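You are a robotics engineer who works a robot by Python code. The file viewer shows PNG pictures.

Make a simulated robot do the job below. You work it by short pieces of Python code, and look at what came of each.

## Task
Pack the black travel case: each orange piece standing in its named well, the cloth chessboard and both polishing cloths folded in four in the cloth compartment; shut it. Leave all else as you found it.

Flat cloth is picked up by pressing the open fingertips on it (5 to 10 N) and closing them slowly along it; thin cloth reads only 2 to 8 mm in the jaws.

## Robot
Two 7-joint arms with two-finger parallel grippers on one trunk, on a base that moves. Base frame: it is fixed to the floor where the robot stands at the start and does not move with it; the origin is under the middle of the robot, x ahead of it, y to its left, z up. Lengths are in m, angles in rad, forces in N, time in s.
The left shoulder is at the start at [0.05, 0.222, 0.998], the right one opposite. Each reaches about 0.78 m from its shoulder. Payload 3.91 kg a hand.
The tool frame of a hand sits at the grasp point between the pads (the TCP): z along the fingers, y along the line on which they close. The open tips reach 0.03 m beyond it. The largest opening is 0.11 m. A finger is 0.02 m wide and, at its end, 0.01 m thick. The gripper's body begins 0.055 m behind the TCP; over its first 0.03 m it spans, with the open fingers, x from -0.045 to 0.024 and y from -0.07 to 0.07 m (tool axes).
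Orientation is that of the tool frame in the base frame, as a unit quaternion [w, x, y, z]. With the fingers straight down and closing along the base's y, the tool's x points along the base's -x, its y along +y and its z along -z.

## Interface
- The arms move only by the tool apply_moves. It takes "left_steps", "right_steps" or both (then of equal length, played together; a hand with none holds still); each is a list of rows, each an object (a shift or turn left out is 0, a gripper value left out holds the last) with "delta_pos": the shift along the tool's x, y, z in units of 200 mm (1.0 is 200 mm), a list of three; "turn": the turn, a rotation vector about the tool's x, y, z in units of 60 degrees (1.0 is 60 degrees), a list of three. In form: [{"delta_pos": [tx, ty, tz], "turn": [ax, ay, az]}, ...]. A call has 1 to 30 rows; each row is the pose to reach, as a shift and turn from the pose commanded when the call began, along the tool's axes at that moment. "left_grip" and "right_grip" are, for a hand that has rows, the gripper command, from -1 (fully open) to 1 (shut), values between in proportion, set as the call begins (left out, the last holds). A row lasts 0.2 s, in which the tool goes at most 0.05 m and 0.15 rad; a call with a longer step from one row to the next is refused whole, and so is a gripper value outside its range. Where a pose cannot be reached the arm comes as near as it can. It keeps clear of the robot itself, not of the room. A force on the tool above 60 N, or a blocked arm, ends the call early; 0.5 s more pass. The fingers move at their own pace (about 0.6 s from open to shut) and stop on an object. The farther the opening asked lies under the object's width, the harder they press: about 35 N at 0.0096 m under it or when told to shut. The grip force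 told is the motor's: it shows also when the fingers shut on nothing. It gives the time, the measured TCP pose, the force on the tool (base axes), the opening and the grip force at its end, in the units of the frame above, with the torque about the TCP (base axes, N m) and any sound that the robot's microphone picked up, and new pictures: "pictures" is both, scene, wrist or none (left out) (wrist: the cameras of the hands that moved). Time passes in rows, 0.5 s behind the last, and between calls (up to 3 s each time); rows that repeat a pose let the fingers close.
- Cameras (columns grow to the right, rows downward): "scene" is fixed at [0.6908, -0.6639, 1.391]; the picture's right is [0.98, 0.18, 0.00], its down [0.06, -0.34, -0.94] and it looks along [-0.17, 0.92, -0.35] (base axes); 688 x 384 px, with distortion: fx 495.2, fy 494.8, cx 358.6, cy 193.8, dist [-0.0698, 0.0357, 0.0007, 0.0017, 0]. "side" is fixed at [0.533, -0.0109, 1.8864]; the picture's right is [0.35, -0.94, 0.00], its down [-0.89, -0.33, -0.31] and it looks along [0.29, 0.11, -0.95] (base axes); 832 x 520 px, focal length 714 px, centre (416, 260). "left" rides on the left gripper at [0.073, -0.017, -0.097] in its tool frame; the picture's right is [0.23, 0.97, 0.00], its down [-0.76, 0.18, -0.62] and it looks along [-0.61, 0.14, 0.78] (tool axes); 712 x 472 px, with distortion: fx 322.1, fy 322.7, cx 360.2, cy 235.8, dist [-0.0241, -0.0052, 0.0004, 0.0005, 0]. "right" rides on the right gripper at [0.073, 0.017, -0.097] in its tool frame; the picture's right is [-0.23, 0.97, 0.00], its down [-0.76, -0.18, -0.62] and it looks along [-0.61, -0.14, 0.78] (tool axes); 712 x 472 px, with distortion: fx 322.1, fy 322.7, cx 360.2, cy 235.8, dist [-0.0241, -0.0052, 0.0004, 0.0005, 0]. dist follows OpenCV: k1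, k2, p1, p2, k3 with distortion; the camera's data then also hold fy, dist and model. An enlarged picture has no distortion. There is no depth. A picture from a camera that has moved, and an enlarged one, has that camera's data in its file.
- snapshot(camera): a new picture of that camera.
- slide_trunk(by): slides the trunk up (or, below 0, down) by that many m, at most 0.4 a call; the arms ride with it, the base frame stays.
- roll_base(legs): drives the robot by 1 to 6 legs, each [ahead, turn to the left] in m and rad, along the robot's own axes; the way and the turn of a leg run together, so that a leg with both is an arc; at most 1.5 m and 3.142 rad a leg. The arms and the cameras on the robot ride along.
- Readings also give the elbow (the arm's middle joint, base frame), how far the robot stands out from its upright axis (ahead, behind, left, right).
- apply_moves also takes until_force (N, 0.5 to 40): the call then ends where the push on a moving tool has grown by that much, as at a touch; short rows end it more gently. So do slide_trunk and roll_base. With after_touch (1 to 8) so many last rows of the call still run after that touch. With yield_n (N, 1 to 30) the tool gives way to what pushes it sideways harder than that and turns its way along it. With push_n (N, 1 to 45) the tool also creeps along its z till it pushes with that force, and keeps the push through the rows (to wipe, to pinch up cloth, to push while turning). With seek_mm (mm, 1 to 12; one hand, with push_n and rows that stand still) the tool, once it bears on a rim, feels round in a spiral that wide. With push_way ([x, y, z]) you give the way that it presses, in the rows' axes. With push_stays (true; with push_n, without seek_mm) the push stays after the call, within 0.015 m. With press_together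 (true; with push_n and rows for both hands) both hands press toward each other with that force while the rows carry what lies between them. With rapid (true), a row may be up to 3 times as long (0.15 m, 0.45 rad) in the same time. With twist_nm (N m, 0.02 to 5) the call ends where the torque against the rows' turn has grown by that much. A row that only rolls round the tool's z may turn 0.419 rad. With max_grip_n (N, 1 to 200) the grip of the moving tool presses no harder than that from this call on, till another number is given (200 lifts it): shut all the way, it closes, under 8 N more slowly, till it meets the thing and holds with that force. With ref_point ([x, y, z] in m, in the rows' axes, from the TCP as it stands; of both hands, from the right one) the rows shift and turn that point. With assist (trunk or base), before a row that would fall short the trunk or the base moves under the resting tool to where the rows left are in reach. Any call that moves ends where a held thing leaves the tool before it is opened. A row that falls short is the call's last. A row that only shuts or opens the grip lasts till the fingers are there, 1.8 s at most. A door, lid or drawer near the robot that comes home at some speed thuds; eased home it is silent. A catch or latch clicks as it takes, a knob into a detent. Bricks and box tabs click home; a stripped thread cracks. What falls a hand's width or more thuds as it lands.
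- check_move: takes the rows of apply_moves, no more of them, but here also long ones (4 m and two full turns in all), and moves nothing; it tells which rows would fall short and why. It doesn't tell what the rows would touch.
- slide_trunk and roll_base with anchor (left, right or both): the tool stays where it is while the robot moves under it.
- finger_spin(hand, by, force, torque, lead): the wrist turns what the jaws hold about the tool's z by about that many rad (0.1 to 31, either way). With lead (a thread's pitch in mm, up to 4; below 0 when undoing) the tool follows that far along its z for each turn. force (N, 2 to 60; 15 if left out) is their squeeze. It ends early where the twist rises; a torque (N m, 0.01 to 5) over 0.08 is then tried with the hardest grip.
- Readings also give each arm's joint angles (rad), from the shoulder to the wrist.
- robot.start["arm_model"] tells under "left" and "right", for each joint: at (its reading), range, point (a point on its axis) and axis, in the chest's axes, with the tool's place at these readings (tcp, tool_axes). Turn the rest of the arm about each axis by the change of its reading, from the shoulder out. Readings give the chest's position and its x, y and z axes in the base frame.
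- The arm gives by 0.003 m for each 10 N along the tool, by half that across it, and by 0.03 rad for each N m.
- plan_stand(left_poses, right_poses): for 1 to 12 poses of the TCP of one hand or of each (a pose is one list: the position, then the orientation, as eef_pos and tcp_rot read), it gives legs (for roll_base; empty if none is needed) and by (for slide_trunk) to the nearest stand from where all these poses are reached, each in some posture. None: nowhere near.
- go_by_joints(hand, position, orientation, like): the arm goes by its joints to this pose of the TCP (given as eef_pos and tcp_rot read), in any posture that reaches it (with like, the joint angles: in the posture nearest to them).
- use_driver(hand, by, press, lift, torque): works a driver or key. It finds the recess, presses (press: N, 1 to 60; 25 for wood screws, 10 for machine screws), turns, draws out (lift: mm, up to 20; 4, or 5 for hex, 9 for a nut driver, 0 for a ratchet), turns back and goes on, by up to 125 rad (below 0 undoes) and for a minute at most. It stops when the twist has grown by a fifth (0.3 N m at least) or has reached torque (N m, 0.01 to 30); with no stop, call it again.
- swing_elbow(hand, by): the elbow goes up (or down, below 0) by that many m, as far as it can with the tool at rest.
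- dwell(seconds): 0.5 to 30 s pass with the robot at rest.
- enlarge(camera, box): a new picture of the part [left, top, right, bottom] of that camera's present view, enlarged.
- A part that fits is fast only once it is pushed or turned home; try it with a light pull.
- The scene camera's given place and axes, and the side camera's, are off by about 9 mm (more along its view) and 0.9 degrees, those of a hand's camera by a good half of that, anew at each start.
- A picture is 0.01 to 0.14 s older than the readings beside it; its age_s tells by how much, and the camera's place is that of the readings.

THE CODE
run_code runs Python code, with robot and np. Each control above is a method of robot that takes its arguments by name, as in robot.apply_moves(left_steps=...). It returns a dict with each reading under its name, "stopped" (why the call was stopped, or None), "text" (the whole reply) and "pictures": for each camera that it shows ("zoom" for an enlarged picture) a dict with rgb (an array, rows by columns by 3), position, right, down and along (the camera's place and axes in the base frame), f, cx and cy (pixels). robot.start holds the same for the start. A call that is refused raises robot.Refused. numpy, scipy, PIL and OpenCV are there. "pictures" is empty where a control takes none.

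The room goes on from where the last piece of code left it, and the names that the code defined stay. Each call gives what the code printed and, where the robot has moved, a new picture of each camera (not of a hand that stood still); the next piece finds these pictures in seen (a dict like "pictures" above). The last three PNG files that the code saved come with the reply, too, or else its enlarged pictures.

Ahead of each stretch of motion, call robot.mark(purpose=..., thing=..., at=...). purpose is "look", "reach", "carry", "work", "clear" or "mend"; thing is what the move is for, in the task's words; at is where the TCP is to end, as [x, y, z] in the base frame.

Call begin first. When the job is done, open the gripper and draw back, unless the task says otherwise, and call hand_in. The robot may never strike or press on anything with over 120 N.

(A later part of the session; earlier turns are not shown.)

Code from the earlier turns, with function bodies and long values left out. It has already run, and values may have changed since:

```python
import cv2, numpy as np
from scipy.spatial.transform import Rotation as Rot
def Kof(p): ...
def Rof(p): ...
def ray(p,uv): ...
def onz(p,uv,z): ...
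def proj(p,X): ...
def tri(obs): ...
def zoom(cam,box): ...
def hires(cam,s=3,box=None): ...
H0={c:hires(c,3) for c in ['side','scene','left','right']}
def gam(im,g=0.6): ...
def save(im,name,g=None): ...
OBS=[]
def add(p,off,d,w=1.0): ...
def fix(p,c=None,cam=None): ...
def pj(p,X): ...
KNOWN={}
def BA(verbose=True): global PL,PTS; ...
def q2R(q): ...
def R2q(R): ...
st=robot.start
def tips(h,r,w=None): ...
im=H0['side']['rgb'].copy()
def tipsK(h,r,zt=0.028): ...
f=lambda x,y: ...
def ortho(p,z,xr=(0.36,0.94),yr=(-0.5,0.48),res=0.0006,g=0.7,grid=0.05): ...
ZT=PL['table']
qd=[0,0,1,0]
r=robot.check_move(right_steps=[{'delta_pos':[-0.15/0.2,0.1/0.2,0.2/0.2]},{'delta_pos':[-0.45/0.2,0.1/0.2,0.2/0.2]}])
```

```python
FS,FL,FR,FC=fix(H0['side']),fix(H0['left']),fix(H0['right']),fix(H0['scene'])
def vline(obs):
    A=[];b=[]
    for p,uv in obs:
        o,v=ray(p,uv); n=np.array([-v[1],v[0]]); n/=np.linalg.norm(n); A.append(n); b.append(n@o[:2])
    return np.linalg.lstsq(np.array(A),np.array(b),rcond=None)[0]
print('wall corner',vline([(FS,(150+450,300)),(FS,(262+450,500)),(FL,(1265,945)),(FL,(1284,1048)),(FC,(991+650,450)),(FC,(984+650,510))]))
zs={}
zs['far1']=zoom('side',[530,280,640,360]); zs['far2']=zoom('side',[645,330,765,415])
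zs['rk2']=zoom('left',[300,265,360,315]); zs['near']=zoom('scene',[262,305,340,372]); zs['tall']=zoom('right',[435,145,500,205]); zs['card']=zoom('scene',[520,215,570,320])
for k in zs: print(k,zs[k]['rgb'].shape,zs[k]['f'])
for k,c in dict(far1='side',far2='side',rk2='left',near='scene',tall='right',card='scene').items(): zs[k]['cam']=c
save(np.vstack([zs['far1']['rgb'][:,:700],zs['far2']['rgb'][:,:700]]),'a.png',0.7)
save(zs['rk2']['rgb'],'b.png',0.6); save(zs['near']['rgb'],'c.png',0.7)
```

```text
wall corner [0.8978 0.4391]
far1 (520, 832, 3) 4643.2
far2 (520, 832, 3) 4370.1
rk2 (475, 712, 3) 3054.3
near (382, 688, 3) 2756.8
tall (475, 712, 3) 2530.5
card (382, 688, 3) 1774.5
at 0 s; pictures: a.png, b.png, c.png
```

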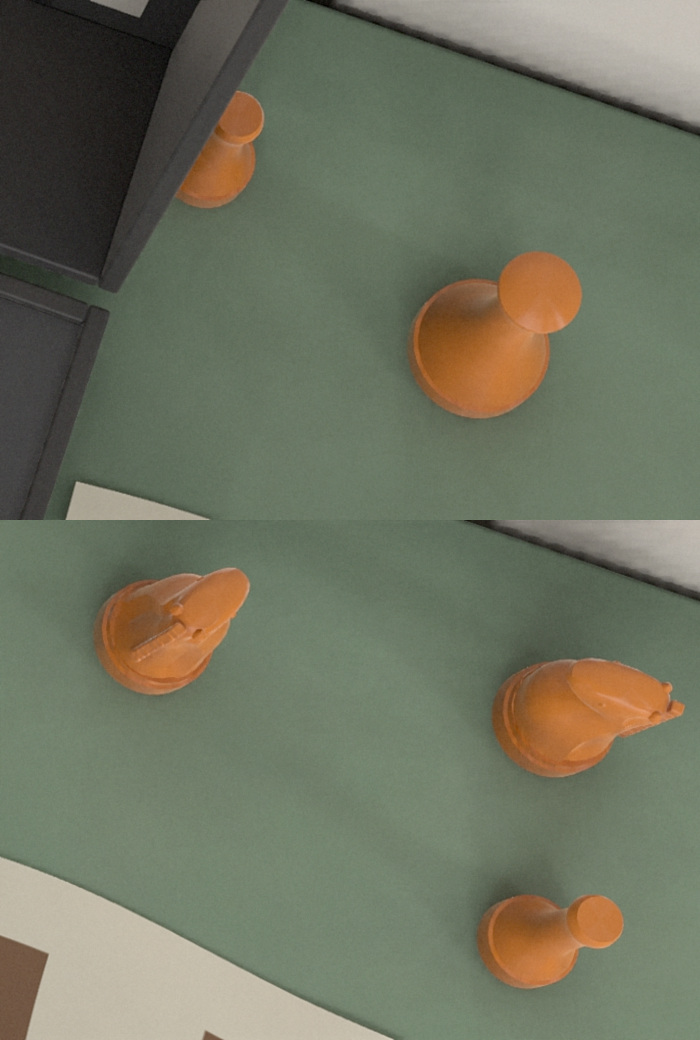

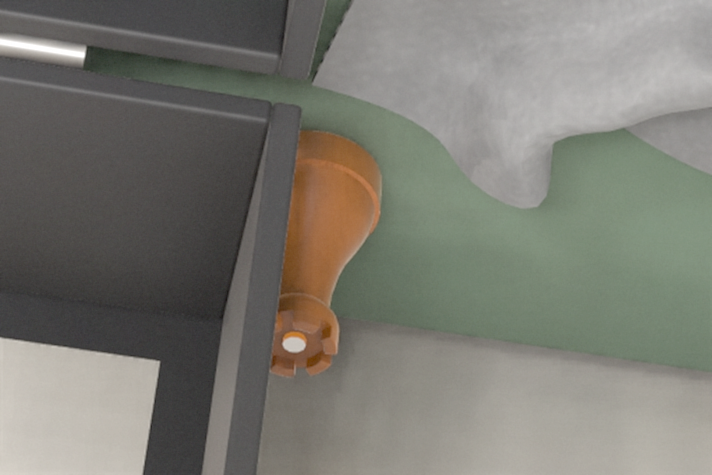

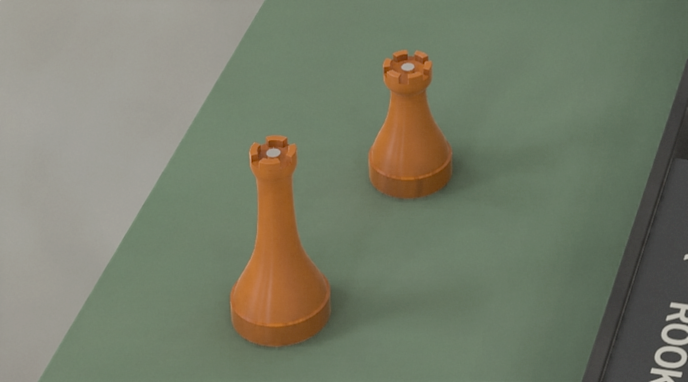

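```python
from scipy.optimize import minimize
from scipy import ndimage as ndi
def omask(rgb):
    a=rgb.astype(np.float32); R,G,B=a[...,0],a[...,1],a[...,2]
    return ((R-G)/(R+G+10)>0.14)&((R-B)/(R+B+10)>0.3)
def projv(q,P):
    Xc=(np.asarray(P,float)-q['position'])@Rof(q); x=Xc[...,0]/Xc[...,2]; y=Xc[...,1]/Xc[...,2]
    if q.get('dist') is not None:
        k1,k2,p1,p2,k3=q['dist']; r2=x*x+y*y; m=1+k1*r2+k2*r2*r2
        x,y=x*m+2*p1*x*y+p2*(r2+2*x*x),y*m+p1*(r2+2*y*y)+2*p2*x*y
    return np.stack([q['f']*x+q['cx'],q.get('fy',q['f'])*y+q['cy']],-1)
TH=np.linspace(0,2*np.pi,48,endpoint=False)
def circ(c,r,R=np.eye(3)): return np.array(c)+(R@np.stack([r*np.cos(TH),r*np.sin(TH),0*TH])).T
def sil(q,base,prof,R=np.eye(3)):
    m=np.zeros(q['rgb'].shape[:2],np.uint8)
    cs=[projv(q,circ(np.array(base)+R[:,2]*z,r,R)) for z,r in prof]
    for a,b in zip(cs[:-1],cs[1:]):
        cv2.fillConvexPoly(m,cv2.convexHull((np.vstack([a,b])*16).astype(np.int32)),255,cv2.LINE_8,4)
    return m>0
def contour_pts(q,near,excl=None):
    m=ndi.binary_fill_holes(ndi.binary_closing(omask(q['rgb']),iterations=2)); lab,n=ndi.label(m)
    l=lab[int(near[1]),int(near[0])]
    return lab==l if l else None
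def fitprof(views,x0,mk,steps):
    sd=[]
    for q,m,valid in views:
        sd.append(np.abs(ndi.distance_transform_edt(~m)-ndi.distance_transform_edt(m)).clip(0,12)*valid)
    def cost(u):
        x=x0+u*steps; base,prof=mk(x)
        return sum((d*(sil(q,base,prof)!=m)).sum() for (q,m,v),d in zip(views,sd))
    u=np.zeros(len(x0))
    for it in range(2):
        s=minimize(cost,u,method='Nelder-Mead',options=dict(initial_simplex=np.vstack([u,u+np.eye(len(u))]),maxfev=150*len(u),xatol=0.02,fatol=2)); u=s.x
    return x0+u*steps,s.fun
def overlay(q,sils,g=0.7):
    im=gam(q['rgb'],g).copy()
    for m in sils:
        c,_=cv2.findContours(m.astype(np.uint8),cv2.RETR_LIST,cv2.CHAIN_APPROX_NONE); cv2.drawContours(im,c,-1,(0,255,255),1)
    return im
def mkrook(x):
    X,Y,rb,hb,H,rh,rn,zn,rm,hh=x
    return (X,Y,ZT),[(0,rb),(hb,rb),(hb+(zn-hb)*0.5,rm),(zn,rn),(H-hh-0.002,rn*0.95),(H-hh,rh),(H,rh)]
qn,qt,qr=fix(zs['near']),fix(zs['tall']),fix(zs['rk2'])
one=lambda q:np.ones(q['rgb'].shape[:2])
mt=contour_pts(qt,projv(qt,[0.4605,-0.0306,0.865]))
xT,c=fitprof([(qn,contour_pts(qn,(280,290)),one(qn)),(qt,mt,one(qt))],np.array([0.4605,-0.0306,0.014,0.006,0.058,0.0065,0.005,0.034,0.008,0.006]),mkrook,np.array([1,1,.5,1,1,.5,.5,2,.5,1])*0.001); print('tall1',xT,c)
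xR,c=fitprof([(qn,contour_pts(qn,(410,150)),one(qn))],np.array([0.4789,0.042,0.013,0.006,0.040,0.0075,0.0055,0.028,0.009,0.006]),mkrook,np.array([1,0.01,.5,1,1,.5,.5,2,.5,1])*0.001); print('rook1',xR,c)
save(overlay(qn,[sil(qn,*mkrook(xT)),sil(qn,*mkrook(xR))]),'a.png')
P=onz(qr,(293,342),PTS['rook1'][2]); print('rook2',P)
x2=xR.copy(); x2[:2]=P[:2]; save(overlay(qr,[sil(qr,*mkrook(x2))]),'b.png')
q1,q2=fix(zs['far1']),fix(zs['far2'])
def mk2(x):
    X,Y,rb,H,rh=x
    return (X,Y,ZT),[(0,rb),(0.005,rb),(H*0.45,rb*0.5),(H*0.8,rh*0.65),(H-0.004,rh),(H-0.002,rh),(H,rh*0.6)]
xK,c=fitprof([(q1,contour_pts(q1,(480,350)),one(q1))],np.array([0.825,-0.171,0.015,0.06,0.009]),mk2,np.array([1,1,.5,2,.5])*0.001); print('tall2',xK,c)
xB2,c=fitprof([(q2,contour_pts(q2,(525,425)),one(q2))],np.array([0.80,-0.37,0.01,0.04,0.006]),mk2,np.array([1,1,.5,2,.5])*0.001); print('bishop2',xB2,c)
P=onz(q1,(239,116),ZT+xB2[3]-0.001); print('bishop1',P); xB1=xB2.copy(); xB1[:2]=P[:2]
N1=onz(q2,(153,118),ZT+0.003); N2=onz(q2,(552,199),ZT+0.003); print(N1,N2)
kn=[(0,0.013),(0.006,0.013)]
save(np.vstack([overlay(q1,[sil(q1,*mk2(xK)),sil(q1,*mk2(xB1))])[:,:700],overlay(q2,[sil(q2,*mk2(xB2)),sil(q2,(*N1[:2],ZT),kn),sil(q2,(*N2[:2],ZT),kn)])[:,:700]]),'c.png')
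```

```text
tall1 [ 0.4605 -0.0305  0.0141  0.0078  0.0567  0.0064  0.0052  0.0299  0.0077  0.005 ] 1669.9294979356796
rook1 [0.4789 0.042  0.0132 0.0054 0.0396 0.0071 0.0056 0.0232 0.0089 0.0058] 353.6077506046412
rook2 [0.8571 0.2451 0.8926]
tall2 [ 0.8273 -0.1724  0.0152  0.062   0.0088] 356.33466882004967
bishop2 [ 0.7991 -0.3701  0.0105  0.0434  0.0058] 208.55634918610403
bishop1 [ 0.848  -0.1024  0.8964]
[ 0.8386 -0.2707  0.857 ] [ 0.8523 -0.3638  0.857 ]
at 0 s; pictures: a.png, b.png, c.png
```

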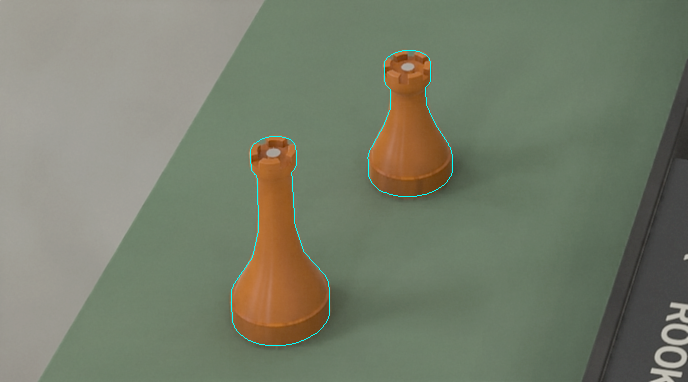

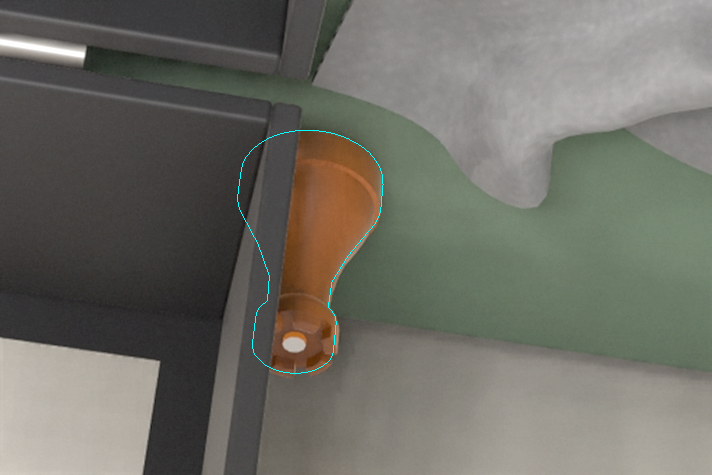

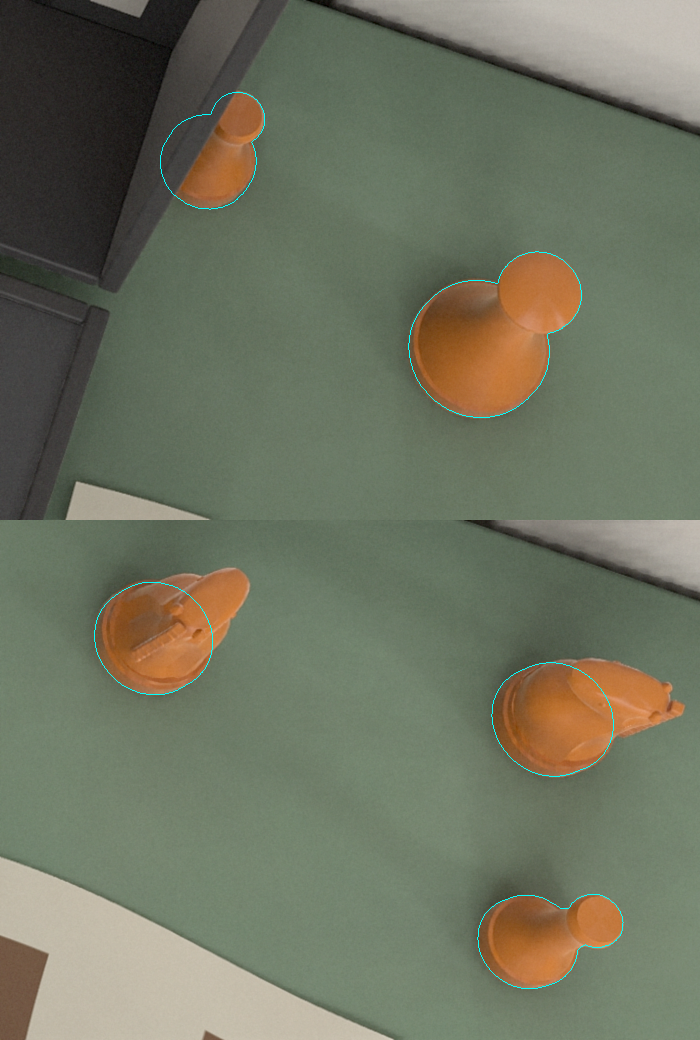

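```python
AM=robot.start['arm_model']
def fk(h,q,chest=np.zeros(3),CR=np.eye(3)):
    m=AM[h]; R=np.eye(3); t=np.zeros(3); P=[];A=[]
    for i in range(7):
        p=np.array(m['point'][i]); a=np.array(m['axis'][i]); a=a/np.linalg.norm(a)
        P.append(R@p+t); A.append(R@a)
        th=q[i]-m['at'][i]; K=np.array([[0,-a[2],a[1]],[a[2],0,-a[0]],[-a[1],a[0],0]]); Ri=np.eye(3)+np.sin(th)*K+(1-np.cos(th))*K@K
        t=R@(p-Ri@p)+t; R=R@Ri
    tcp=R@np.array(m['tcp'])+t; RT=R@np.array(m['tool_axes']).T
    return chest+CR@tcp, CR@RT, chest+np.array(P)@CR.T, np.array(A)@CR.T
RNG={h:np.array(AM[h]['range']) for h in AM}
def ik(h,p,R,q0,chest,CR=np.eye(3),it=60,center=0.0):
    q=np.array(q0,float); lo,hi=RNG[h].T
    for k in range(it):
        t,RT,P,A=fk(h,q,chest,CR)
        e=np.r_[p-t,0.3*Rot.from_matrix(R@RT.T).as_rotvec()]
        if np.linalg.norm(e)<2e-4 and (center==0 or k>8): break
        J=np.vstack([np.cross(A,t-P).T,0.3*A.T])
        W=np.ones(7)
        for _ in range(2):
            Jw=J*W; Ji=(W[:,None]*Jw.T)@np.linalg.inv(Jw@Jw.T+1e-4*np.eye(6))
            dq=Ji@e
            if center:
                u=(q-(lo+hi)/2)/((hi-lo)/2); dq+=(np.eye(7)-Ji@J)@(-center*u**5)
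            bad=((q+dq>hi)&(dq>0))|((q+dq<lo)&(dq<0))
            if not bad.any(): break
            W[bad]=0.05
        s=np.abs(dq).max(); 
        if s>0.25: dq*=0.25/s
        q=np.clip(q+dq,lo,hi)
    return q,np.linalg.norm(e)
RD=np.array([[-1,0,0],[0,1,0],[0,0,-1.]])
def Rz(a): return Rot.from_euler('z',a,degrees=True).as_matrix()
def Ry(a): return Rot.from_euler('y',a,degrees=True).as_matrix()
def Rx(a): return Rot.from_euler('x',a,degrees=True).as_matrix()
def ori(yaw=0,tilt=0,roll=0):
    # yaw: way the hand faces; tilt: fingers point forward of straight down; roll: fingers point to the hand's left
    return Rz(yaw)@Rx(roll)@Ry(-tilt)@RD
print(ori(0,20,0)[:,2],ori(0,0,20)[:,2],ori(90,30,0)[:,2])
# hand body measurements from the scene picture
def onplane(q,uv,n,d):
    o,v=ray(q,uv); n=np.array(n,float); return o+v*(d-n@o)/(n@v)
pr=np.array(st['right_eef_pos']); pl_=np.array(st['left_eef_pos'])
for nm,uv in dict(whitebottom=(372,510),whitetop=(368,440),railbottom=(372,558)).items(): print(nm,onplane(FC,uv,[1,0,0],pr[0]+0.024)-pr)
for nm,uv in dict(motor_nb=(492,520),motor_nt=(488,432),motor_fb=(533,497)).items(): print(nm,onplane(FC,uv,[1,0,0],pr[0]+0.045)-pr)
for nm,uv in dict(cam_l=(880,236),cam_b=(908,266),cam_t=(905,212),cam_r=(932,243)).items(): print(nm,onplane(FC,uv,[0,1,0],pl_[1]-0.02)-pl_)
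for nm,uv in dict(w_r=(1108,105),w_t=(1040,52),ring_l=(987,222),ring_r=(1102,222)).items(): print(nm,onplane(FC,uv,[0,1,0],pl_[1])-pl_)
for nm,uv in dict(chest=(300,760),chest2=(290,960),knee=(420,1140)).items(): print(nm,onplane(FC,uv,[0,1,0],0.0))
```

```text
[ 0.342   0.     -0.9397] [ 0.      0.342  -0.9397] [ 0.     0.5   -0.866]
whitebottom [ 0.024  -0.0589  0.0778]
whitetop [ 0.024  -0.0548  0.1034]
railbottom [ 0.024  -0.0632  0.0604]
motor_nb [ 0.045  -0.0169  0.062 ]
motor_nt [ 0.045  -0.0116  0.0966]
motor_fb [0.045  0.0141 0.0621]
cam_l [-0.096  -0.02    0.1166]
cam_b [-0.0792 -0.02    0.0996]
cam_t [-0.0801 -0.02    0.131 ]
cam_r [-0.064  -0.02    0.1136]
w_r [0.0369 0.     0.1922]
w_t [-0.003   0.      0.2204]
ring_l [-0.0354  0.      0.1243]
ring_r [0.0343 0.     0.1265]
chest [0.1208 0.     0.9993]
chest2 [0.0869 0.     0.8608]
knee [0.1538 0.     0.7376]
at 0 s; pictures: none, as the robot has not moved
```

```python
def boxpts(lo,hi,st_=0.012):
    g=[np.linspace(l,h,max(2,int(np.ceil((h-l)/st_))+1)) for l,h in zip(lo,hi)]
    P=np.stack(np.meshgrid(*g,indexing='ij'),-1).reshape(-1,3)
    return P[(np.isclose(P,lo)|np.isclose(P,hi)).any(1)]
def sph(c,r,n=60):
    i=np.arange(n)+0.5; ph=np.arccos(1-2*i/n); th=np.pi*(1+5**.5)*i
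    return np.array(c)+r*np.stack([np.cos(th)*np.sin(ph),np.sin(th)*np.sin(ph),np.cos(ph)],-1)
_body={}
def handpts(h,w):
    if h not in _body:
        s=-1 if h=='left' else 1
        ring=np.vstack([circ((0,0,z),0.037)[::3] for z in(-0.11,-0.13,-0.155)])
        _body[h]=np.vstack([boxpts((-0.024,-0.063,-0.105),(0.024,0.063,-0.056)),boxpts((-0.045,-0.019,-0.10),(-0.024,0.019,-0.056)),ring,sph((0,0,-0.19),0.047),sph((0.08,s*0.02,-0.113),0.022),sph((0.055,s*0.012,-0.125),0.012,20)])
    f=np.vstack([boxpts((-0.01,w/2,0.0),(0.01,w/2+0.01,0.029),0.005),boxpts((-0.011,w/2,-0.056),(0.011,w/2+0.016,0.0),0.008)])
    return np.vstack([f,f*[1,-1,1]]),_body[h]
def sdbox(P,lo,hi):
    c=(np.array(lo)+hi)/2; d=np.abs(P-c)-(np.array(hi)-lo)/2
    return np.linalg.norm(np.maximum(d,0),axis=-1)+np.minimum(d.max(-1),0)
ENV=dict(xw=0.898,yw=0.439,lid=96.0,hinge=np.array([0.8015,0,0.8865]))
def lidframe(ang):
    a=np.radians(ang); u=np.array([-np.cos(a),0,np.sin(a)]); n=np.array([np.sin(a),0,np.cos(a)]); return u,n
def envd(P,skip=()):
    D={}
    D['back']=ENV['xw']-P[:,0]; D['leftwall']=ENV['yw']-P[:,1]
    D['table']=sdbox(P,(0.402,-1.2,ZT-0.03),(0.9,0.44,ZT))
    D['case']=np.maximum(sdbox(P,(0.562,-0.0895,ZT-0.01),(0.80,0.238,ZT+0.030)),-sdbox(P,(0.567,0.029,ZT+0.004),(0.795,0.233,ZT+0.2)))
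    u,n=lidframe(ENV['lid']); Q=P-ENV['hinge']; Lq=np.stack([Q@u,P[:,1],Q@n],-1)
    D['lid']=np.maximum(sdbox(Lq,(0.002,-0.0897,0.001),(0.239,0.2376,0.064)),-sdbox(Lq,(0.007,-0.0847,-0.1),(0.234,0.2326,0.059)))
    D['blue_thing']=sdbox(P,(0.37,-0.9,ZT),(0.85,-0.46,ZT+0.05))
    return {k:v for k,v in D.items() if k not in skip}
def clear(h,p,R,w,skip=()):
    f,b=handpts(h,w); out={}
    for nm,X in(('f',f),('b',b)):
        D=envd(p+X@R.T,skip); k=min(D,key=lambda k:D[k].min()); out[nm]=(k,round(float(D[k].min()),4))
    return out
u,n=lidframe(96); print(ENV['hinge']+0.239*u+0.001*n,ENV['hinge']+0.239*u+0.064*n,PTS['lFL'],PTS['lBL'])
PC=dict(rook1=np.array([0.4789,0.042]),king=np.array([0.4605,-0.0305]),rook2=np.array([0.8571,0.2451]),queen=np.array([0.8273,-0.1724]),bish2=np.array([0.7991,-0.3701]),bish1=np.array([0.848,-0.1024]),kn1=np.array([0.8386,-0.2707]),kn2=np.array([0.8523,-0.3638]))
def search(h,G,w,yaws,tilts,rolls,dz=0.007,dxs=(0,0.003)):
    out=[]
    for ya in yaws:
        for ti in tilts:
            for ro in rolls:
                for dx in dxs:
                    R=Rz(ya)@Rx(ro)@Ry(-ti)@RD; p=G-R@np.array([-dx,0,0.029-dz]); c=clear(h,p,R,w)
                    out.append((min(c['f'][1]*2,c['b'][1]),ya,ti,ro,dx,c))
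    return out
G=np.r_[PC['rook2'],ZT+0.0367]
o=search('left',G,0.022,[-90,-85,-80,-75,-70],[22,26,30,35,40],[0,-8,-12,-16,-20,-24],dz=0.005,dxs=(0.002,0.004))
for ro in [0,-8,-12,-16,-20,-24]:
    for x in sorted([x for x in o if x[3]==ro],key=lambda x:-x[0])[:2]: print(x)
G=np.r_[PC['bish1'],ZT+0.040]
o=search('right',G,0.022,[90,80,70,65,60,55],[26,30,35,40,45],[0,5,10,15],dz=0.005,dxs=(0,0.003))
for ro in [0,5,10,15]:
    for x in sorted([x for x in o if x[3]==ro],key=lambda x:-x[0])[:3]: print(x)
```

```text
[0.8275 0.     1.1241] [0.8901 0.     1.1175] [0.8279 0.2375 1.1229] [0.89   0.2376 1.1173]
(-0.006, -70, 40, 0, 0.004, {'f': ('lid', -0.0026), 'b': ('back', -0.006)})
(-0.0065, -70, 40, 0, 0.002, {'f': ('lid', -0.0024), 'b': ('back', -0.0065)})
(-0.0151, -70, 40, -8, 0.004, {'f': ('lid', -0.0022), 'b': ('back', -0.0151)})
(-0.0158, -70, 40, -8, 0.002, {'f': ('lid', -0.0021), 'b': ('back', -0.0158)})
(-0.0191, -70, 40, -12, 0.004, {'f': ('lid', -0.002), 'b': ('back', -0.0191)})
(-0.0199, -70, 40, -12, 0.002, {'f': ('lid', -0.0018), 'b': ('back', -0.0199)})
(-0.0229, -70, 40, -16, 0.004, {'f': ('lid', -0.0018), 'b': ('back', -0.0229)})
(-0.0237, -70, 40, -16, 0.002, {'f': ('lid', -0.0019), 'b': ('back', -0.0237)})
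(-0.0275, -70, 40, -20, 0.004, {'f': ('lid', -0.0018), 'b': ('back', -0.0275)})
(-0.0284, -70, 40, -20, 0.002, {'f': ('lid', -0.0021), 'b': ('back', -0.0284)})
(-0.0327, -70, 40, -24, 0.004, {'f': ('lid', -0.002), 'b': ('back', -0.0327)})
(-0.0338, -70, 40, -24, 0.002, {'f': ('lid', -0.0023), 'b': ('back', -0.0338)})
(-0.0032, 55, 45, 0, 0.003, {'f': ('lid', -0.0016), 'b': ('back', 0.0223)})
(-0.0036, 65, 30, 0, 0.003, {'f': ('lid', -0.0018), 'b': ('back', 0.0021)})
(-0.0036, 65, 40, 0, 0.003, {'f': ('lid', -0.0018), 'b': ('back', 0.0078)})
(-0.0034, 65, 45, 5, 0.003, {'f': ('lid', -0.0017), 'b': ('back', 0.0051)})
(-0.0034, 55, 40, 5, 0.003, {'f': ('lid', -0.0017), 'b': ('back', 0.0135)})
(-0.0036, 65, 35, 5, 0.003, {'f': ('lid', -0.0018), 'b': ('back', -0.0009)})
(-0.003, 65, 45, 10, 0.003, {'f': ('lid', -0.0015), 'b': ('back', 0.0002)})
(-0.0034, 65, 40, 10, 0.003, {'f': ('lid', -0.0017), 'b': ('back', -0.0031)})
(-0.0034, 60, 45, 10, 0, {'f': ('lid', -0.0017), 'b': ('back', 0.005)})
(-0.0034, 60, 40, 15, 0, {'f': ('lid', -0.0017), 'b': ('back', -0.0034)})
(-0.0038, 55, 35, 15, 0.003, {'f': ('lid', -0.0019), 'b': ('back', 0.0002)})
(-0.0042, 55, 40, 15, 0, {'f': ('lid', -0.0021), 'b': ('back', 0.0028)})
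at 0 s; pictures: none, as the robot has not moved
```

```python
G=np.r_[PC['rook2'],ZT+0.0367]
o=search('left',G,0.022,[-90,-85,-80,-75],[24,28,32,36],[12,16,20,24,28],dz=0.005,dxs=(0.002,0.004))
for ro in [12,16,20,24,28]:
    for x in sorted([x for x in o if x[3]==ro],key=lambda x:-x[0])[:3]: print(x)
G=np.r_[PC['bish1'],ZT+0.040]
o=search('right',G,0.022,[90,85,80,75,70,65],[26,30,35,40,45],[0,-5,-10,-15],dz=0.005,dxs=(0,0.003))
for ro in [0,-5,-10,-15]:
    for x in sorted([x for x in o if x[3]==ro],key=lambda x:-x[0])[:3]: print(x)
```

```text
(-0.0026, -85, 24, 12, 0.004, {'f': ('lid', -0.0011), 'b': ('back', -0.0026)})
(-0.0032, -85, 28, 12, 0.004, {'f': ('lid', -0.0015), 'b': ('back', -0.0032)})
(-0.0034, -80, 24, 12, 0.004, {'f': ('lid', -0.0017), 'b': ('lid', -0.0022)})
(-0.0018, -85, 24, 16, 0.004, {'f': ('lid', -0.0009), 'b': ('lid', -0.0011)})
(-0.002, -85, 28, 16, 0.004, {'f': ('lid', -0.001), 'b': ('back', 0.0018)})
(-0.0022, -85, 32, 16, 0.004, {'f': ('lid', -0.0011), 'b': ('back', 0.0009)})
(-0.0, -90, 24, 20, 0.004, {'f': ('lid', -0.0), 'b': ('lid', 0.0026)})
(-0.0002, -90, 28, 20, 0.004, {'f': ('lid', -0.0001), 'b': ('back', 0.0014)})
(-0.0004, -90, 32, 20, 0.004, {'f': ('lid', -0.0002), 'b': ('back', -0.0002)})
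(-0.0, -90, 24, 24, 0.004, {'f': ('lid', -0.0), 'b': ('lid', 0.0026)})
(-0.0002, -90, 28, 24, 0.004, {'f': ('lid', -0.0001), 'b': ('back', 0.0067)})
(-0.0004, -90, 32, 24, 0.004, {'f': ('lid', -0.0002), 'b': ('back', 0.0049)})
(-0.0, -90, 24, 28, 0.004, {'f': ('lid', -0.0), 'b': ('lid', 0.0026)})
(-0.0002, -90, 28, 28, 0.004, {'f': ('lid', -0.0001), 'b': ('lid', 0.0089)})
(-0.0004, -90, 32, 28, 0.004, {'f': ('lid', -0.0002), 'b': ('back', 0.0102)})
(-0.0018, 75, 45, 0, 0.003, {'f': ('lid', -0.0009), 'b': ('back', -0.0001)})
(-0.002, 75, 40, 0, 0.003, {'f': ('lid', -0.001), 'b': ('back', -0.0017)})
(-0.0034, 75, 35, 0, 0.003, {'f': ('lid', -0.001), 'b': ('back', -0.0034)})
(0.0014, 80, 45, -5, 0.003, {'f': ('lid', 0.0007), 'b': ('back', 0.0016)})
(0.0007, 80, 40, -5, 0.003, {'f': ('lid', 0.0006), 'b': ('back', 0.0007)})
(-0.0002, 80, 35, -5, 0.003, {'f': ('lid', 0.0006), 'b': ('back', -0.0002)})
(0.0036, 85, 26, -10, 0.003, {'f': ('lid', 0.0025), 'b': ('back', 0.0036)})
(0.0034, 85, 30, -10, 0.003, {'f': ('lid', 0.0024), 'b': ('back', 0.0034)})
(0.0028, 85, 35, -10, 0.003, {'f': ('lid', 0.0023), 'b': ('back', 0.0028)})
(0.005, 85, 26, -15, 0.003, {'f': ('lid', 0.0025), 'b': ('lid', 0.0072)})
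(0.0048, 85, 30, -15, 0.003, {'f': ('lid', 0.0024), 'b': ('back', 0.0093)})
(0.0048, 85, 35, -15, 0.003, {'f': ('lid', 0.0024), 'b': ('back', 0.0082)})
at 0 s; pictures: none, as the robot has not moved
```

```python
from scipy.interpolate import PchipInterpolator
ST=dict(robot.start)
def upd(r):
    for k,v in r.items():
        if k not in('pictures',): ST[k]=v
    return r
def eul(R):
    a=Rot.from_matrix(R@RD.T).as_euler('ZXY',degrees=True); return np.array([a[0],-a[2],a[1]])
def pose(h): return np.array(ST[h+'_eef_pos'],float),q2R(ST[h+'_tcp_rot'])
def state(h):
    p,R=pose(h); return np.r_[p,eul(R)]
def chest(): return np.array(ST['chest position']),np.array(ST['chest axes']).T
def show(r=None,hs=('left','right')):
    if r is not None: print('stopped:',r['stopped'],'t',r.get('time_s'),[ (k,r[k]) for k in r if 'sound' in k or 'heard' in k or 'short' in k])
    for h in hs:
        s=state(h); print(h,s[:3],'ytr',s[3:].round(1),'w',ST[h+'_grip_width'],'gf',ST[h+'_gripper_force'],'F',ST[h+'_wrist_force'],'elbow',ST[h+'_elbow'],'q',ST[h+'_joint angles'])
def W(p,yaw=0,tilt=0,roll=0): return np.r_[np.array(p,float),yaw,tilt,roll]
def at_tip(G,yaw,tilt,roll=0,dz=0.006,dx=0.0):
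    # TCP pose for which the point G lies dz behind the fingertips' end
    R=ori(yaw,tilt,roll); return W(np.array(G)-R@np.array([dx,0,0.029-dz]),yaw,tilt,roll)
def sh(w,dx=0,dy=0,dz=0): return w+np.array([dx,dy,dz,0,0,0])
def back(w,d): return W(w[:3]-ori(*w[3:])[:,2]*d,*w[3:])
def plan(wps,v=0.22,wv=0.68,vs=None,acc=0.5,start=None):
    # wps: {hand:[6-vectors]}; returns {hand: array of row states}
    K={h:np.vstack([state(h) if start is None else start[h]]+list(w)) for h,w in wps.items()}
    for h in K:
        K[h][0,3]+=360*np.round((K[h][1,3]-K[h][0,3])/360)
    n=len(next(iter(K.values())))
    seg=np.max([np.maximum(np.linalg.norm(np.diff(k[:,:3],axis=0),axis=1),np.radians(np.linalg.norm(np.diff(k[:,3:],axis=0),axis=1))*0.3) for k in K.values()],axis=0)+1e-4
    u=np.r_[0,np.cumsum(seg)]; uu=np.linspace(0,u[-1],400)
    F={h:PchipInterpolator(u,k) for h,k in K.items()}
    vl=np.full(399,v) if vs is None else np.array(vs,float)[np.clip(np.searchsorted(u,uu[1:])-1,0,n-2)]
    ds=np.zeros(399); dt=np.zeros(399)
    for h in K:
        X=F[h](uu); dp=np.linalg.norm(np.diff(X[:,:3],axis=0),axis=1)
        Rs=Rot.from_euler('ZXY',np.c_[X[:,3],X[:,5],-X[:,4]],degrees=True); da=(Rs[:-1].inv()*Rs[1:]).magnitude()
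        ds=np.maximum(ds,np.maximum(dp,da*0.3)); dt=np.maximum(dt,np.maximum(dp/vl,da/(wv*np.minimum(1,vl/0.1))))
    ds+=1e-9; sp=ds/(dt+1e-9); sp[0]=min(sp[0],0.03); sp[-1]=min(sp[-1],0.02)
    for i in range(1,399): sp[i]=min(sp[i],np.sqrt(sp[i-1]**2+2*acc*ds[i]))
    for i in range(397,-1,-1): sp[i]=min(sp[i],np.sqrt(sp[i+1]**2+2*acc*ds[i]))
    t=np.r_[0,np.cumsum(ds/sp)]; N=max(1,int(np.ceil(t[-1]/0.2)))
    us=np.interp(np.linspace(0,t[-1],N+1)[1:],t,uu)
    return {h:F[h](us) for h in K}
def rows(h,X,base=None):
    p0,R0=pose(h) if base is None else base
    return [{'delta_pos':[float(a) for a in R0.T@(x[:3]-p0)/0.2],'turn':[float(a) for a in Rot.from_matrix(R0.T@ori(*x[3:])).as_rotvec()/(np.pi/3)]} for x in X]
def linkclear(P):
    X=np.vstack([np.linspace(P[1],P[3],8),np.linspace(P[3],P[5],8)]); D=envd(X); k=min(D,key=lambda k:D[k].min()); return k,round(float(D[k].min()-0.05),3)
def audit(T,w=None,skip=(),q0=None,ch=None,ck=True):
    c,CR=chest() if ch is None else ch
    out={}
    for h,X in T.items():
        q=np.array(ST[h+'_joint angles'] if q0 is None else q0[h]); worst={'f':('',9),'b':('',9),'arm':('',9)}; emax=0; mq=9
        for x in X:
            R=ori(*x[3:]); q,e=ik(h,x[:3],R,q,c,CR,it=25); emax=max(emax,e)
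            d=clear(h,x[:3],R,ST[h+'_grip_width'] if w is None else w,skip); P=fk(h,q,c,CR)[2]; d['arm']=linkclear(P)
            for k in d:
                if d[k][1]<worst[k][1]: worst[k]=d[k]
        print(h,len(X),'rows',worst,'ikerr',round(emax,4),'q',q.round(2),'elbow',P[3].round(3)); out[h]=q
    if len(T)==2:
        from scipy.spatial import cKDTree
        m=9
        for a,b in zip(T['left'],T['right']):
            A=a[:3]+np.vstack(handpts('left',w or 0.03))@ori(*a[3:]).T; B=b[:3]+np.vstack(handpts('right',w or 0.03))@ori(*b[3:]).T
            m=min(m,cKDTree(A).query(B)[0].min())
        print('hand gap',round(m,3))
    if ck:
        N=len(next(iter(T.values()))); idx=np.unique(np.linspace(0,N-1,min(N,30)).round().astype(int))
        print('check:',robot.check_move(**{h+'_steps':rows(h,X[idx]) for h,X in T.items()})['text'])
    return out
def g(w): return float(np.clip(1-2*w/0.11,-1,1))
def run(T,grip=None,hold=0,quiet=False,**kw):
    T={h:np.vstack([X]+[X[-1:]]*hold) for h,X in T.items()}
    N=len(next(iter(T.values()))); parts=np.array_split(np.arange(N),int(np.ceil(N/30)))
    for i,ix in enumerate(parts):
        a={h+'_steps':rows(h,X[ix]) for h,X in T.items()}
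        if grip and i==0:
            for h,w in grip.items(): a[h+'_grip']=g(w)
        r=upd(robot.apply_moves(**a,**kw))
        if r['stopped']: break
    if not quiet: show(r,tuple(T))
    return r
def mark(purpose,thing,at): robot.mark(purpose=purpose,thing=thing,at=[float(round(a,4)) for a in at[:3]])
ch=(np.array([0.18,0,1.118]),np.eye(3))
tests={'right':[at_tip([*PC['king'],ZT+0.05],35,15),at_tip([0.768,-0.0025,0.925],20,15),at_tip([*PC['rook1'],ZT+0.036],40,15),at_tip([0.607,-0.056,0.91],20,15),at_tip([*PC['queen'],ZT+0.057],15,20),at_tip([*PC['bish1'],ZT+0.04],85,30,-12),at_tip([*PC['kn1'],ZT+0.04],-20,25),at_tip([*PC['kn2'],ZT+0.04],-20,25)],
 'left':[at_tip([*PC['rook2'],ZT+0.008],-55,45),at_tip([0.86,0.31,ZT+0.036],-10,25),at_tip([0.607,-0.002,0.91],-25,25)]}
for h in tests:
    q=np.array(ST[h+'_joint angles'])
    for x in tests[h]:
        q,e=ik(h,x[:3],ori(*x[3:]),q,*ch); P=fk(h,q,*ch)[2]
        print(h,x.round(3),q.round(2),round(e,4),P[3].round(2),clear(h,x[:3],ori(*x[3:]),0.03),linkclear(P))
```

```text
right [ 0.456 -0.034  0.926 35.    15.     0.   ] [ 2.43  0.12 -2.27  2.42 -1.62  0.59 -1.61] 0.0001 [ 0.43 -0.24  1.33] {'f': ('table', 0.0416), 'b': ('table', 0.1201)} ('table', 0.206)
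right [ 0.762 -0.005  0.947 20.    15.     0.   ] [ 1.89  0.04 -2.13  1.05 -1.15  1.06 -2.6 ] 0.0 [ 0.52 -0.22  1.2 ] {'f': ('lid', 0.0247), 'b': ('lid', 0.0239)} ('lid', 0.061)
right [ 0.474  0.038  0.912 40.    15.     0.   ] [ 2.26 -0.03 -2.15  2.17 -1.54  0.68 -1.75] 0.0001 [ 0.47 -0.2   1.3 ] {'f': ('table', 0.0276), 'b': ('case', 0.0973)} ('table', 0.192)
right [ 0.601 -0.058  0.932 20.    15.     0.   ] [ 2.24  0.27 -2.34  1.97 -1.35  0.75 -2.03] 0.0001 [ 0.47 -0.29  1.29] {'f': ('case', 0.0176), 'b': ('case', 0.0961)} ('case', 0.182)
right [ 0.82  -0.174  0.933 15.    20.     0.   ] [ 1.87  0.35 -2.26  1.04 -1.11  0.91 -2.85] 0.0001 [ 0.51 -0.31  1.19] {'f': ('table', 0.0479), 'b': ('lid', 0.0241)} ('lid', 0.073)
right [  0.843  -0.113   0.913  85.     30.    -12.   ] [ 1.98  0.31 -2.57  1.49 -1.53  0.03 -3.  ] 0.1337 [ 0.5  -0.3   1.22] {'f': ('lid', -0.001), 'b': ('back', 0.0056)} ('lid', 0.11)
right [  0.829  -0.267   0.915 -20.     25.      0.   ] [ 1.93  0.36 -2.51  1.06 -1.2   0.81 -2.22] 0.0 [ 0.5  -0.32  1.2 ] {'f': ('table', 0.0303), 'b': ('back', 0.046)} ('back', 0.094)
right [  0.843  -0.36    0.915 -20.     25.      0.   ] [ 1.84  0.49 -2.45  0.85 -1.12  0.84 -2.53] 0.0 [ 0.49 -0.35  1.17] {'f': ('back', 0.0263), 'b': ('back', 0.0323)} ('back', 0.08)
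left [  0.848   0.258   0.878 -55.     45.      0.   ] [ 1.47  0.55 -1.87  0.62  2.59 -0.92 -1.28] 0.0002 [0.49 0.36 1.09] {'f': ('table', -0.0033), 'b': ('back', 0.0116)} ('leftwall', 0.021)
left [  0.85    0.312   0.911 -10.     25.      0.   ] [ 1.82  0.46 -2.46  0.83  2.33 -0.78 -0.07] 0.0 [0.5  0.34 1.17] {'f': ('back', 0.0222), 'b': ('lid', 0.0124)} ('leftwall', 0.045)
left [  0.598   0.002   0.931 -25.     25.      0.   ] [ 2.46 -0.12 -2.54  2.    1.72 -0.31  1.4 ] 0.0 [0.43 0.18 1.34] {'f': ('case', 0.0164), 'b': ('case', 0.0875)} ('leftwall', 0.167)
at 0 s; pictures: none, as the robot has not moved
```

```python
def family(h,x,ch,n=150,seed=0):
    rs=np.random.RandomState(seed); out=[]
    lo,hi=RNG[h].T
    for i in range(n):
        q,e=ik(h,x[:3],ori(*x[3:]),lo+(hi-lo)*rs.rand(7),*ch,it=40)
        if e<1e-3: out.append((q,fk(h,q,*ch)[2][3]))
    out.sort(key=lambda a:(a[0][5]>0,a[0][2]))
    last=None
    for q,el in out:
        if last is None or np.abs(q-last).max()>0.35: print(q.round(2),el.round(2)); last=q
family('right',at_tip([*PC['bish1'],ZT+0.04],85,30,-12),ch,120)
print()
family('right',at_tip([*PC['queen'],ZT+0.057],15,20),ch,60)
```

```text
[ 1.55  0.25 -1.75  0.58  2.17 -1.09 -1.36] [ 0.52 -0.28  1.11]
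[ 1.42  0.25 -1.3   0.58  1.72 -1.21 -1.3 ] [ 0.52 -0.28  1.08]
[ 1.33  0.2  -0.94  0.58  1.39 -1.31 -1.31] [ 0.52 -0.27  1.06]
[ 1.24  0.1  -0.45  0.58  0.92 -1.44 -1.36] [ 0.52 -0.24  1.04]
[ 1.21 -0.05  0.08  0.58  0.41 -1.54 -1.49] [ 0.52 -0.21  1.03]
[ 1.24 -0.17  0.48  0.58  0.02 -1.56 -1.61] [ 0.51 -0.18  1.04]
[ 1.46 -0.31  1.45  0.58 -0.88 -1.45 -1.85] [ 0.52 -0.15  1.09]
[ 1.73 -0.19  2.56  0.58 -1.9  -1.15 -1.91] [ 0.52 -0.18  1.15]
[ 1.71  0.16 -2.43  0.58 -0.24  0.98  1.6 ] [ 0.53 -0.26  1.14]
[ 1.63  0.22 -2.07  0.58 -0.64  1.02  1.72] [ 0.52 -0.27  1.13]
[ 1.53  0.26 -1.71  0.59 -1.02  1.09  1.79] [ 0.52 -0.28  1.1 ]
[ 1.36  0.22 -1.06  0.58 -1.64  1.27  1.84] [ 0.52 -0.27  1.06]
[ 1.25  0.12 -0.55  0.58 -2.13  1.41  1.79] [ 0.52 -0.25  1.04]
[ 1.29 -0.24  0.79  0.58  2.86  1.55  1.45] [ 0.52 -0.17  1.05]
[ 1.39 -0.3   1.18  0.58  2.5   1.5   1.34] [ 0.52 -0.15  1.07]
[ 1.66 -0.27  2.18  0.58  1.6   1.26  1.22] [ 0.52 -0.16  1.13]
[ 1.73 -0.2   2.54  0.58  1.25  1.16  1.23] [ 0.52 -0.18  1.15]

[ 1.78  0.4  -2.05  1.04  1.83 -1.01  0.33] [ 0.51 -0.32  1.17]
[ 1.59  0.45 -1.64  1.04  1.5  -1.2   0.35] [ 0.51 -0.33  1.12]
[ 1.38  0.42 -1.21  1.04  1.18 -1.39  0.3 ] [ 0.51 -0.33  1.07]
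[ 1.23  0.34 -0.86  1.04  0.89 -1.54  0.22] [ 0.5  -0.31  1.04]
[ 1.06  0.06 -0.23  1.04  0.28 -1.72 -0.07] [ 0.5  -0.24  0.99]
[ 1.06 -0.18  0.21  1.04 -0.19 -1.74 -0.32] [ 0.5  -0.17  0.99]
[ 1.16 -0.4   0.66  1.04 -0.63 -1.64 -0.54] [ 0.49 -0.12  1.02]
[ 1.85  0.36 -2.2   1.04 -1.17  0.94 -2.84] [ 0.51 -0.31  1.19]
[ 1.69  0.44 -1.85  1.04 -1.48  1.1  -2.79] [ 0.51 -0.33  1.15]
[ 1.32  0.4  -1.08  1.04 -2.07  1.45 -2.86] [ 0.5  -0.32  1.06]
[ 1.07 -0.23  0.3   1.04  2.86  1.72  2.77] [ 0.49 -0.16  1.  ]
[ 1.96 -0.39  2.51  1.04  1.05  0.89  2.44] [ 0.5  -0.12  1.21]
at 0 s; pictures: none, as the robot has not moved
```

```python
mark('reach','orange king',[0.495,-0.133,1.265])
r=upd(robot.slide_trunk(by=0.12)); print(r['text'])
r=upd(robot.roll_base(legs=[[0.18,0.0]])); print(r['text'])
```

```text
time_s: 2.0
left_eef_pos: [0.5042, 0.224, 1.2776]
left_tcp_rot: [0.001, 0.0, 1.0, 0.002]
left_wrist_force: [-1.1, 0.6, 0.5]
left_torque: [0.03, -0.17, -0.06]
left_grip_width: 0.11
left_gripper_force: 0.0
left_joint angles: [2.429, 0.201, -2.372, 0.574, 2.466, -2.009, 0.223]
left_elbow: [0.253, 0.268, 1.331]
right_eef_pos: [0.3149, -0.1329, 1.2644]
right_tcp_rot: [0.0, 0.0, 1.0, 0.001]
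right_wrist_force: [-0.7, 0.3, 0.8]
right_torque: [-0.03, -0.07, -0.07]
right_grip_width: 0.11
right_gripper_force: 0.0
right_joint angles: [2.756, 0.529, -1.965, 1.597, -0.578, 1.84, -2.143]
right_elbow: [0.157, -0.357, 1.362]
trunk travel left (down, up): [-0.36, 0.122]
robot x, y, heading: [-0.0033, -0.0046, -0.001]
stands out: [0.55, 0.29, 0.34, 0.43]
chest position: [0.0001, -0.0001, 1.1179]
chest axes: [[1.0, 0.0, -0.0001], [0.0, 1.0, 0.0002], [0.0001, -0.0002, 1.0]]
time_s: 3.9
left_eef_pos: [0.6789, 0.2218, 1.2785]
left_tcp_rot: [0.001, 0.002, 1.0, 0.001]
left_wrist_force: [-1.1, 0.3, 1.7]
left_torque: [0.05, -0.08, 0.07]
left_grip_width: 0.11
left_gripper_force: 0.1
left_joint angles: [2.428, 0.199, -2.372, 0.567, 2.466, -2.011, 0.222]
left_elbow: [0.429, 0.266, 1.331]
right_eef_pos: [0.4881, -0.1337, 1.2651]
right_tcp_rot: [0.0, 0.002, 1.0, 0.001]
right_wrist_force: [-1.9, 1.3, 0.8]
right_torque: [-0.1, -0.27, 0.03]
right_grip_width: 0.11
right_gripper_force: 0.0
right_joint angles: [2.756, 0.529, -1.963, 1.595, -0.578, 1.84, -2.145]
right_elbow: [0.33, -0.357, 1.362]
trunk travel left (down, up): [-0.36, 0.123]
robot x, y, heading: [0.1743, -0.0008, 0.0]
stands out: [0.55, 0.29, 0.34, 0.43]
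chest position: [0.174, -0.0002, 1.1179]
chest axes: [[1.0, -0.0034, 0.0003], [0.0034, 1.0, 0.0], [-0.0003, 0.0, 1.0]]
at 4 s; pictures: scene, right, left, side
```

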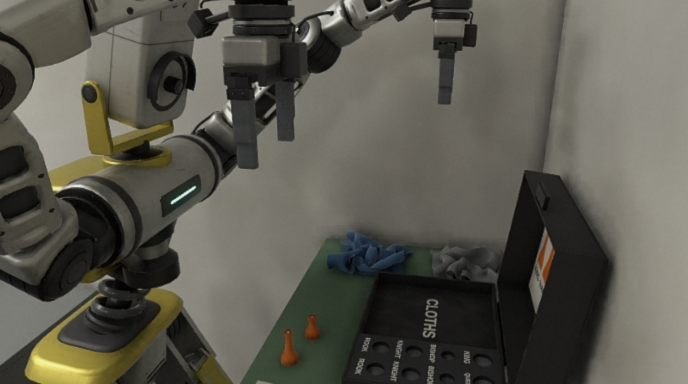

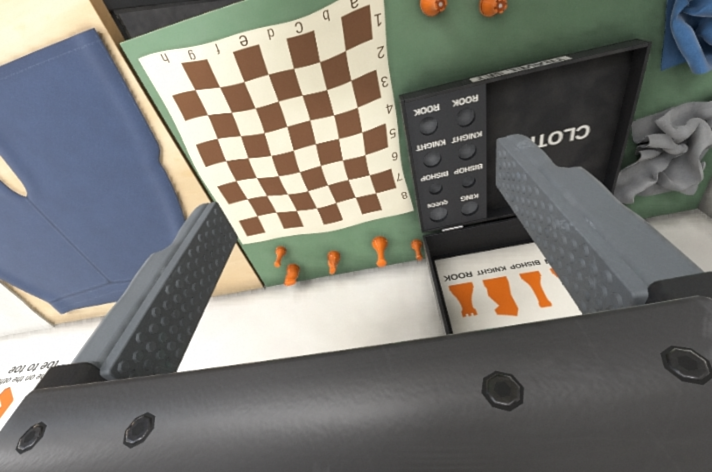

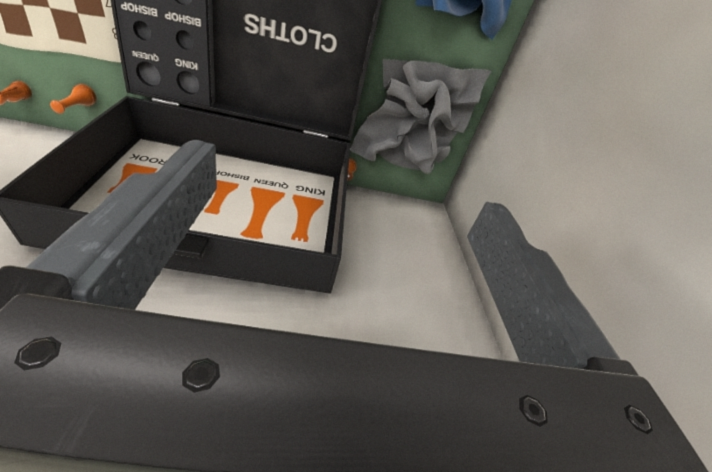

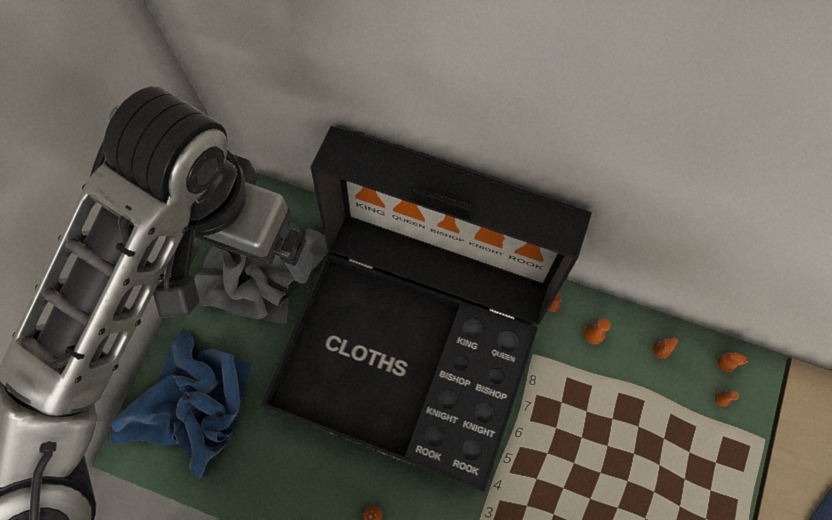

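```python
H1={'right':hires('right',3,[100,0,712,340]),'left':hires('left',3,[0,0,560,310])}
H1['side']=hires('side',3,[80,300,300,500])
def gray(p): return cv2.cvtColor(p['rgb'],cv2.COLOR_RGB2GRAY)
# board inner corners from the start view of the right camera
res_=0.0006
im=cv2.cvtColor(ortho(H1['right'],ZT+0.002,grid=0,g=1.0),cv2.COLOR_RGB2GRAY)
save(ortho(H1['right'],ZT+0.002),'a.png')
from scipy.signal import fftconvolve
k=np.ones((25,25)); k[:12,13:]=-1; k[13:,:12]=-1; k[12]=0; k[:,12]=0
resp=np.abs(fftconvolve(im.astype(float),k,'same'))
BC={}
for i in range(1,8):
    for j in range(1,8):
        x=0.452+0.038*i; y=-0.115-0.038*j
        r0,c0=int((0.94-x)/res_),int((0.48-y)/res_); sub=resp[r0-22:r0+22,c0-22:c0+22]; a,b=np.unravel_index(sub.argmax(),sub.shape)
        BC[f'x{i}{j}']=np.array([0.94-(r0-22+a)*res_,0.48-(c0-22+b)*res_,ZT+0.002])
def add_board(p,w=2.0):
    q=fix(p); G=gray(p); n=0
    for k,X in BC.items():
        X=PTS.get(k,X); u=projv(q,X); s=np.min([np.linalg.norm(projv(q,X+d)-u) for d in([0.019,0,0],[0,0.019,0])]); win=int(np.clip(s*0.55,3,14))
        if not(win+s<u[0]<G.shape[1]-win-s and win+s<u[1]<G.shape[0]-win-s): continue
        quad=projv(q,X+np.array([[.012,.012,0],[-.012,-.012,0],[.012,-.012,0],[-.012,.012,0]])).round().astype(int)
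        c=p['rgb'][quad[:,1],quad[:,0]].astype(float); v=c.mean(1); lo=np.argsort(v)
        if abs(v[0]-v[1])>25 or abs(v[2]-v[3])>25 or abs(v[0]-v[2])<35 or (c[lo[:2],0]-c[lo[:2],2]).min()<10: continue
        u2=cv2.cornerSubPix(G,np.float32([[u]]),(win,win),(-1,-1),(3,40,0.005)).ravel()
        if np.linalg.norm(u2-u)<win: OBS.append((p,k,u2.astype(float),w)); n+=1
    return n
for p in (H0['side'],H0['right'],H1['right'],H1['left'],H0['left']): print(add_board(p))
save(H1['left']['rgb'],'b.png',0.6); save(H1['right']['rgb'],'c.png',0.7)
```

```text
22
47
49
0
2
at 4 s; pictures: a.png, b.png, c.png
```

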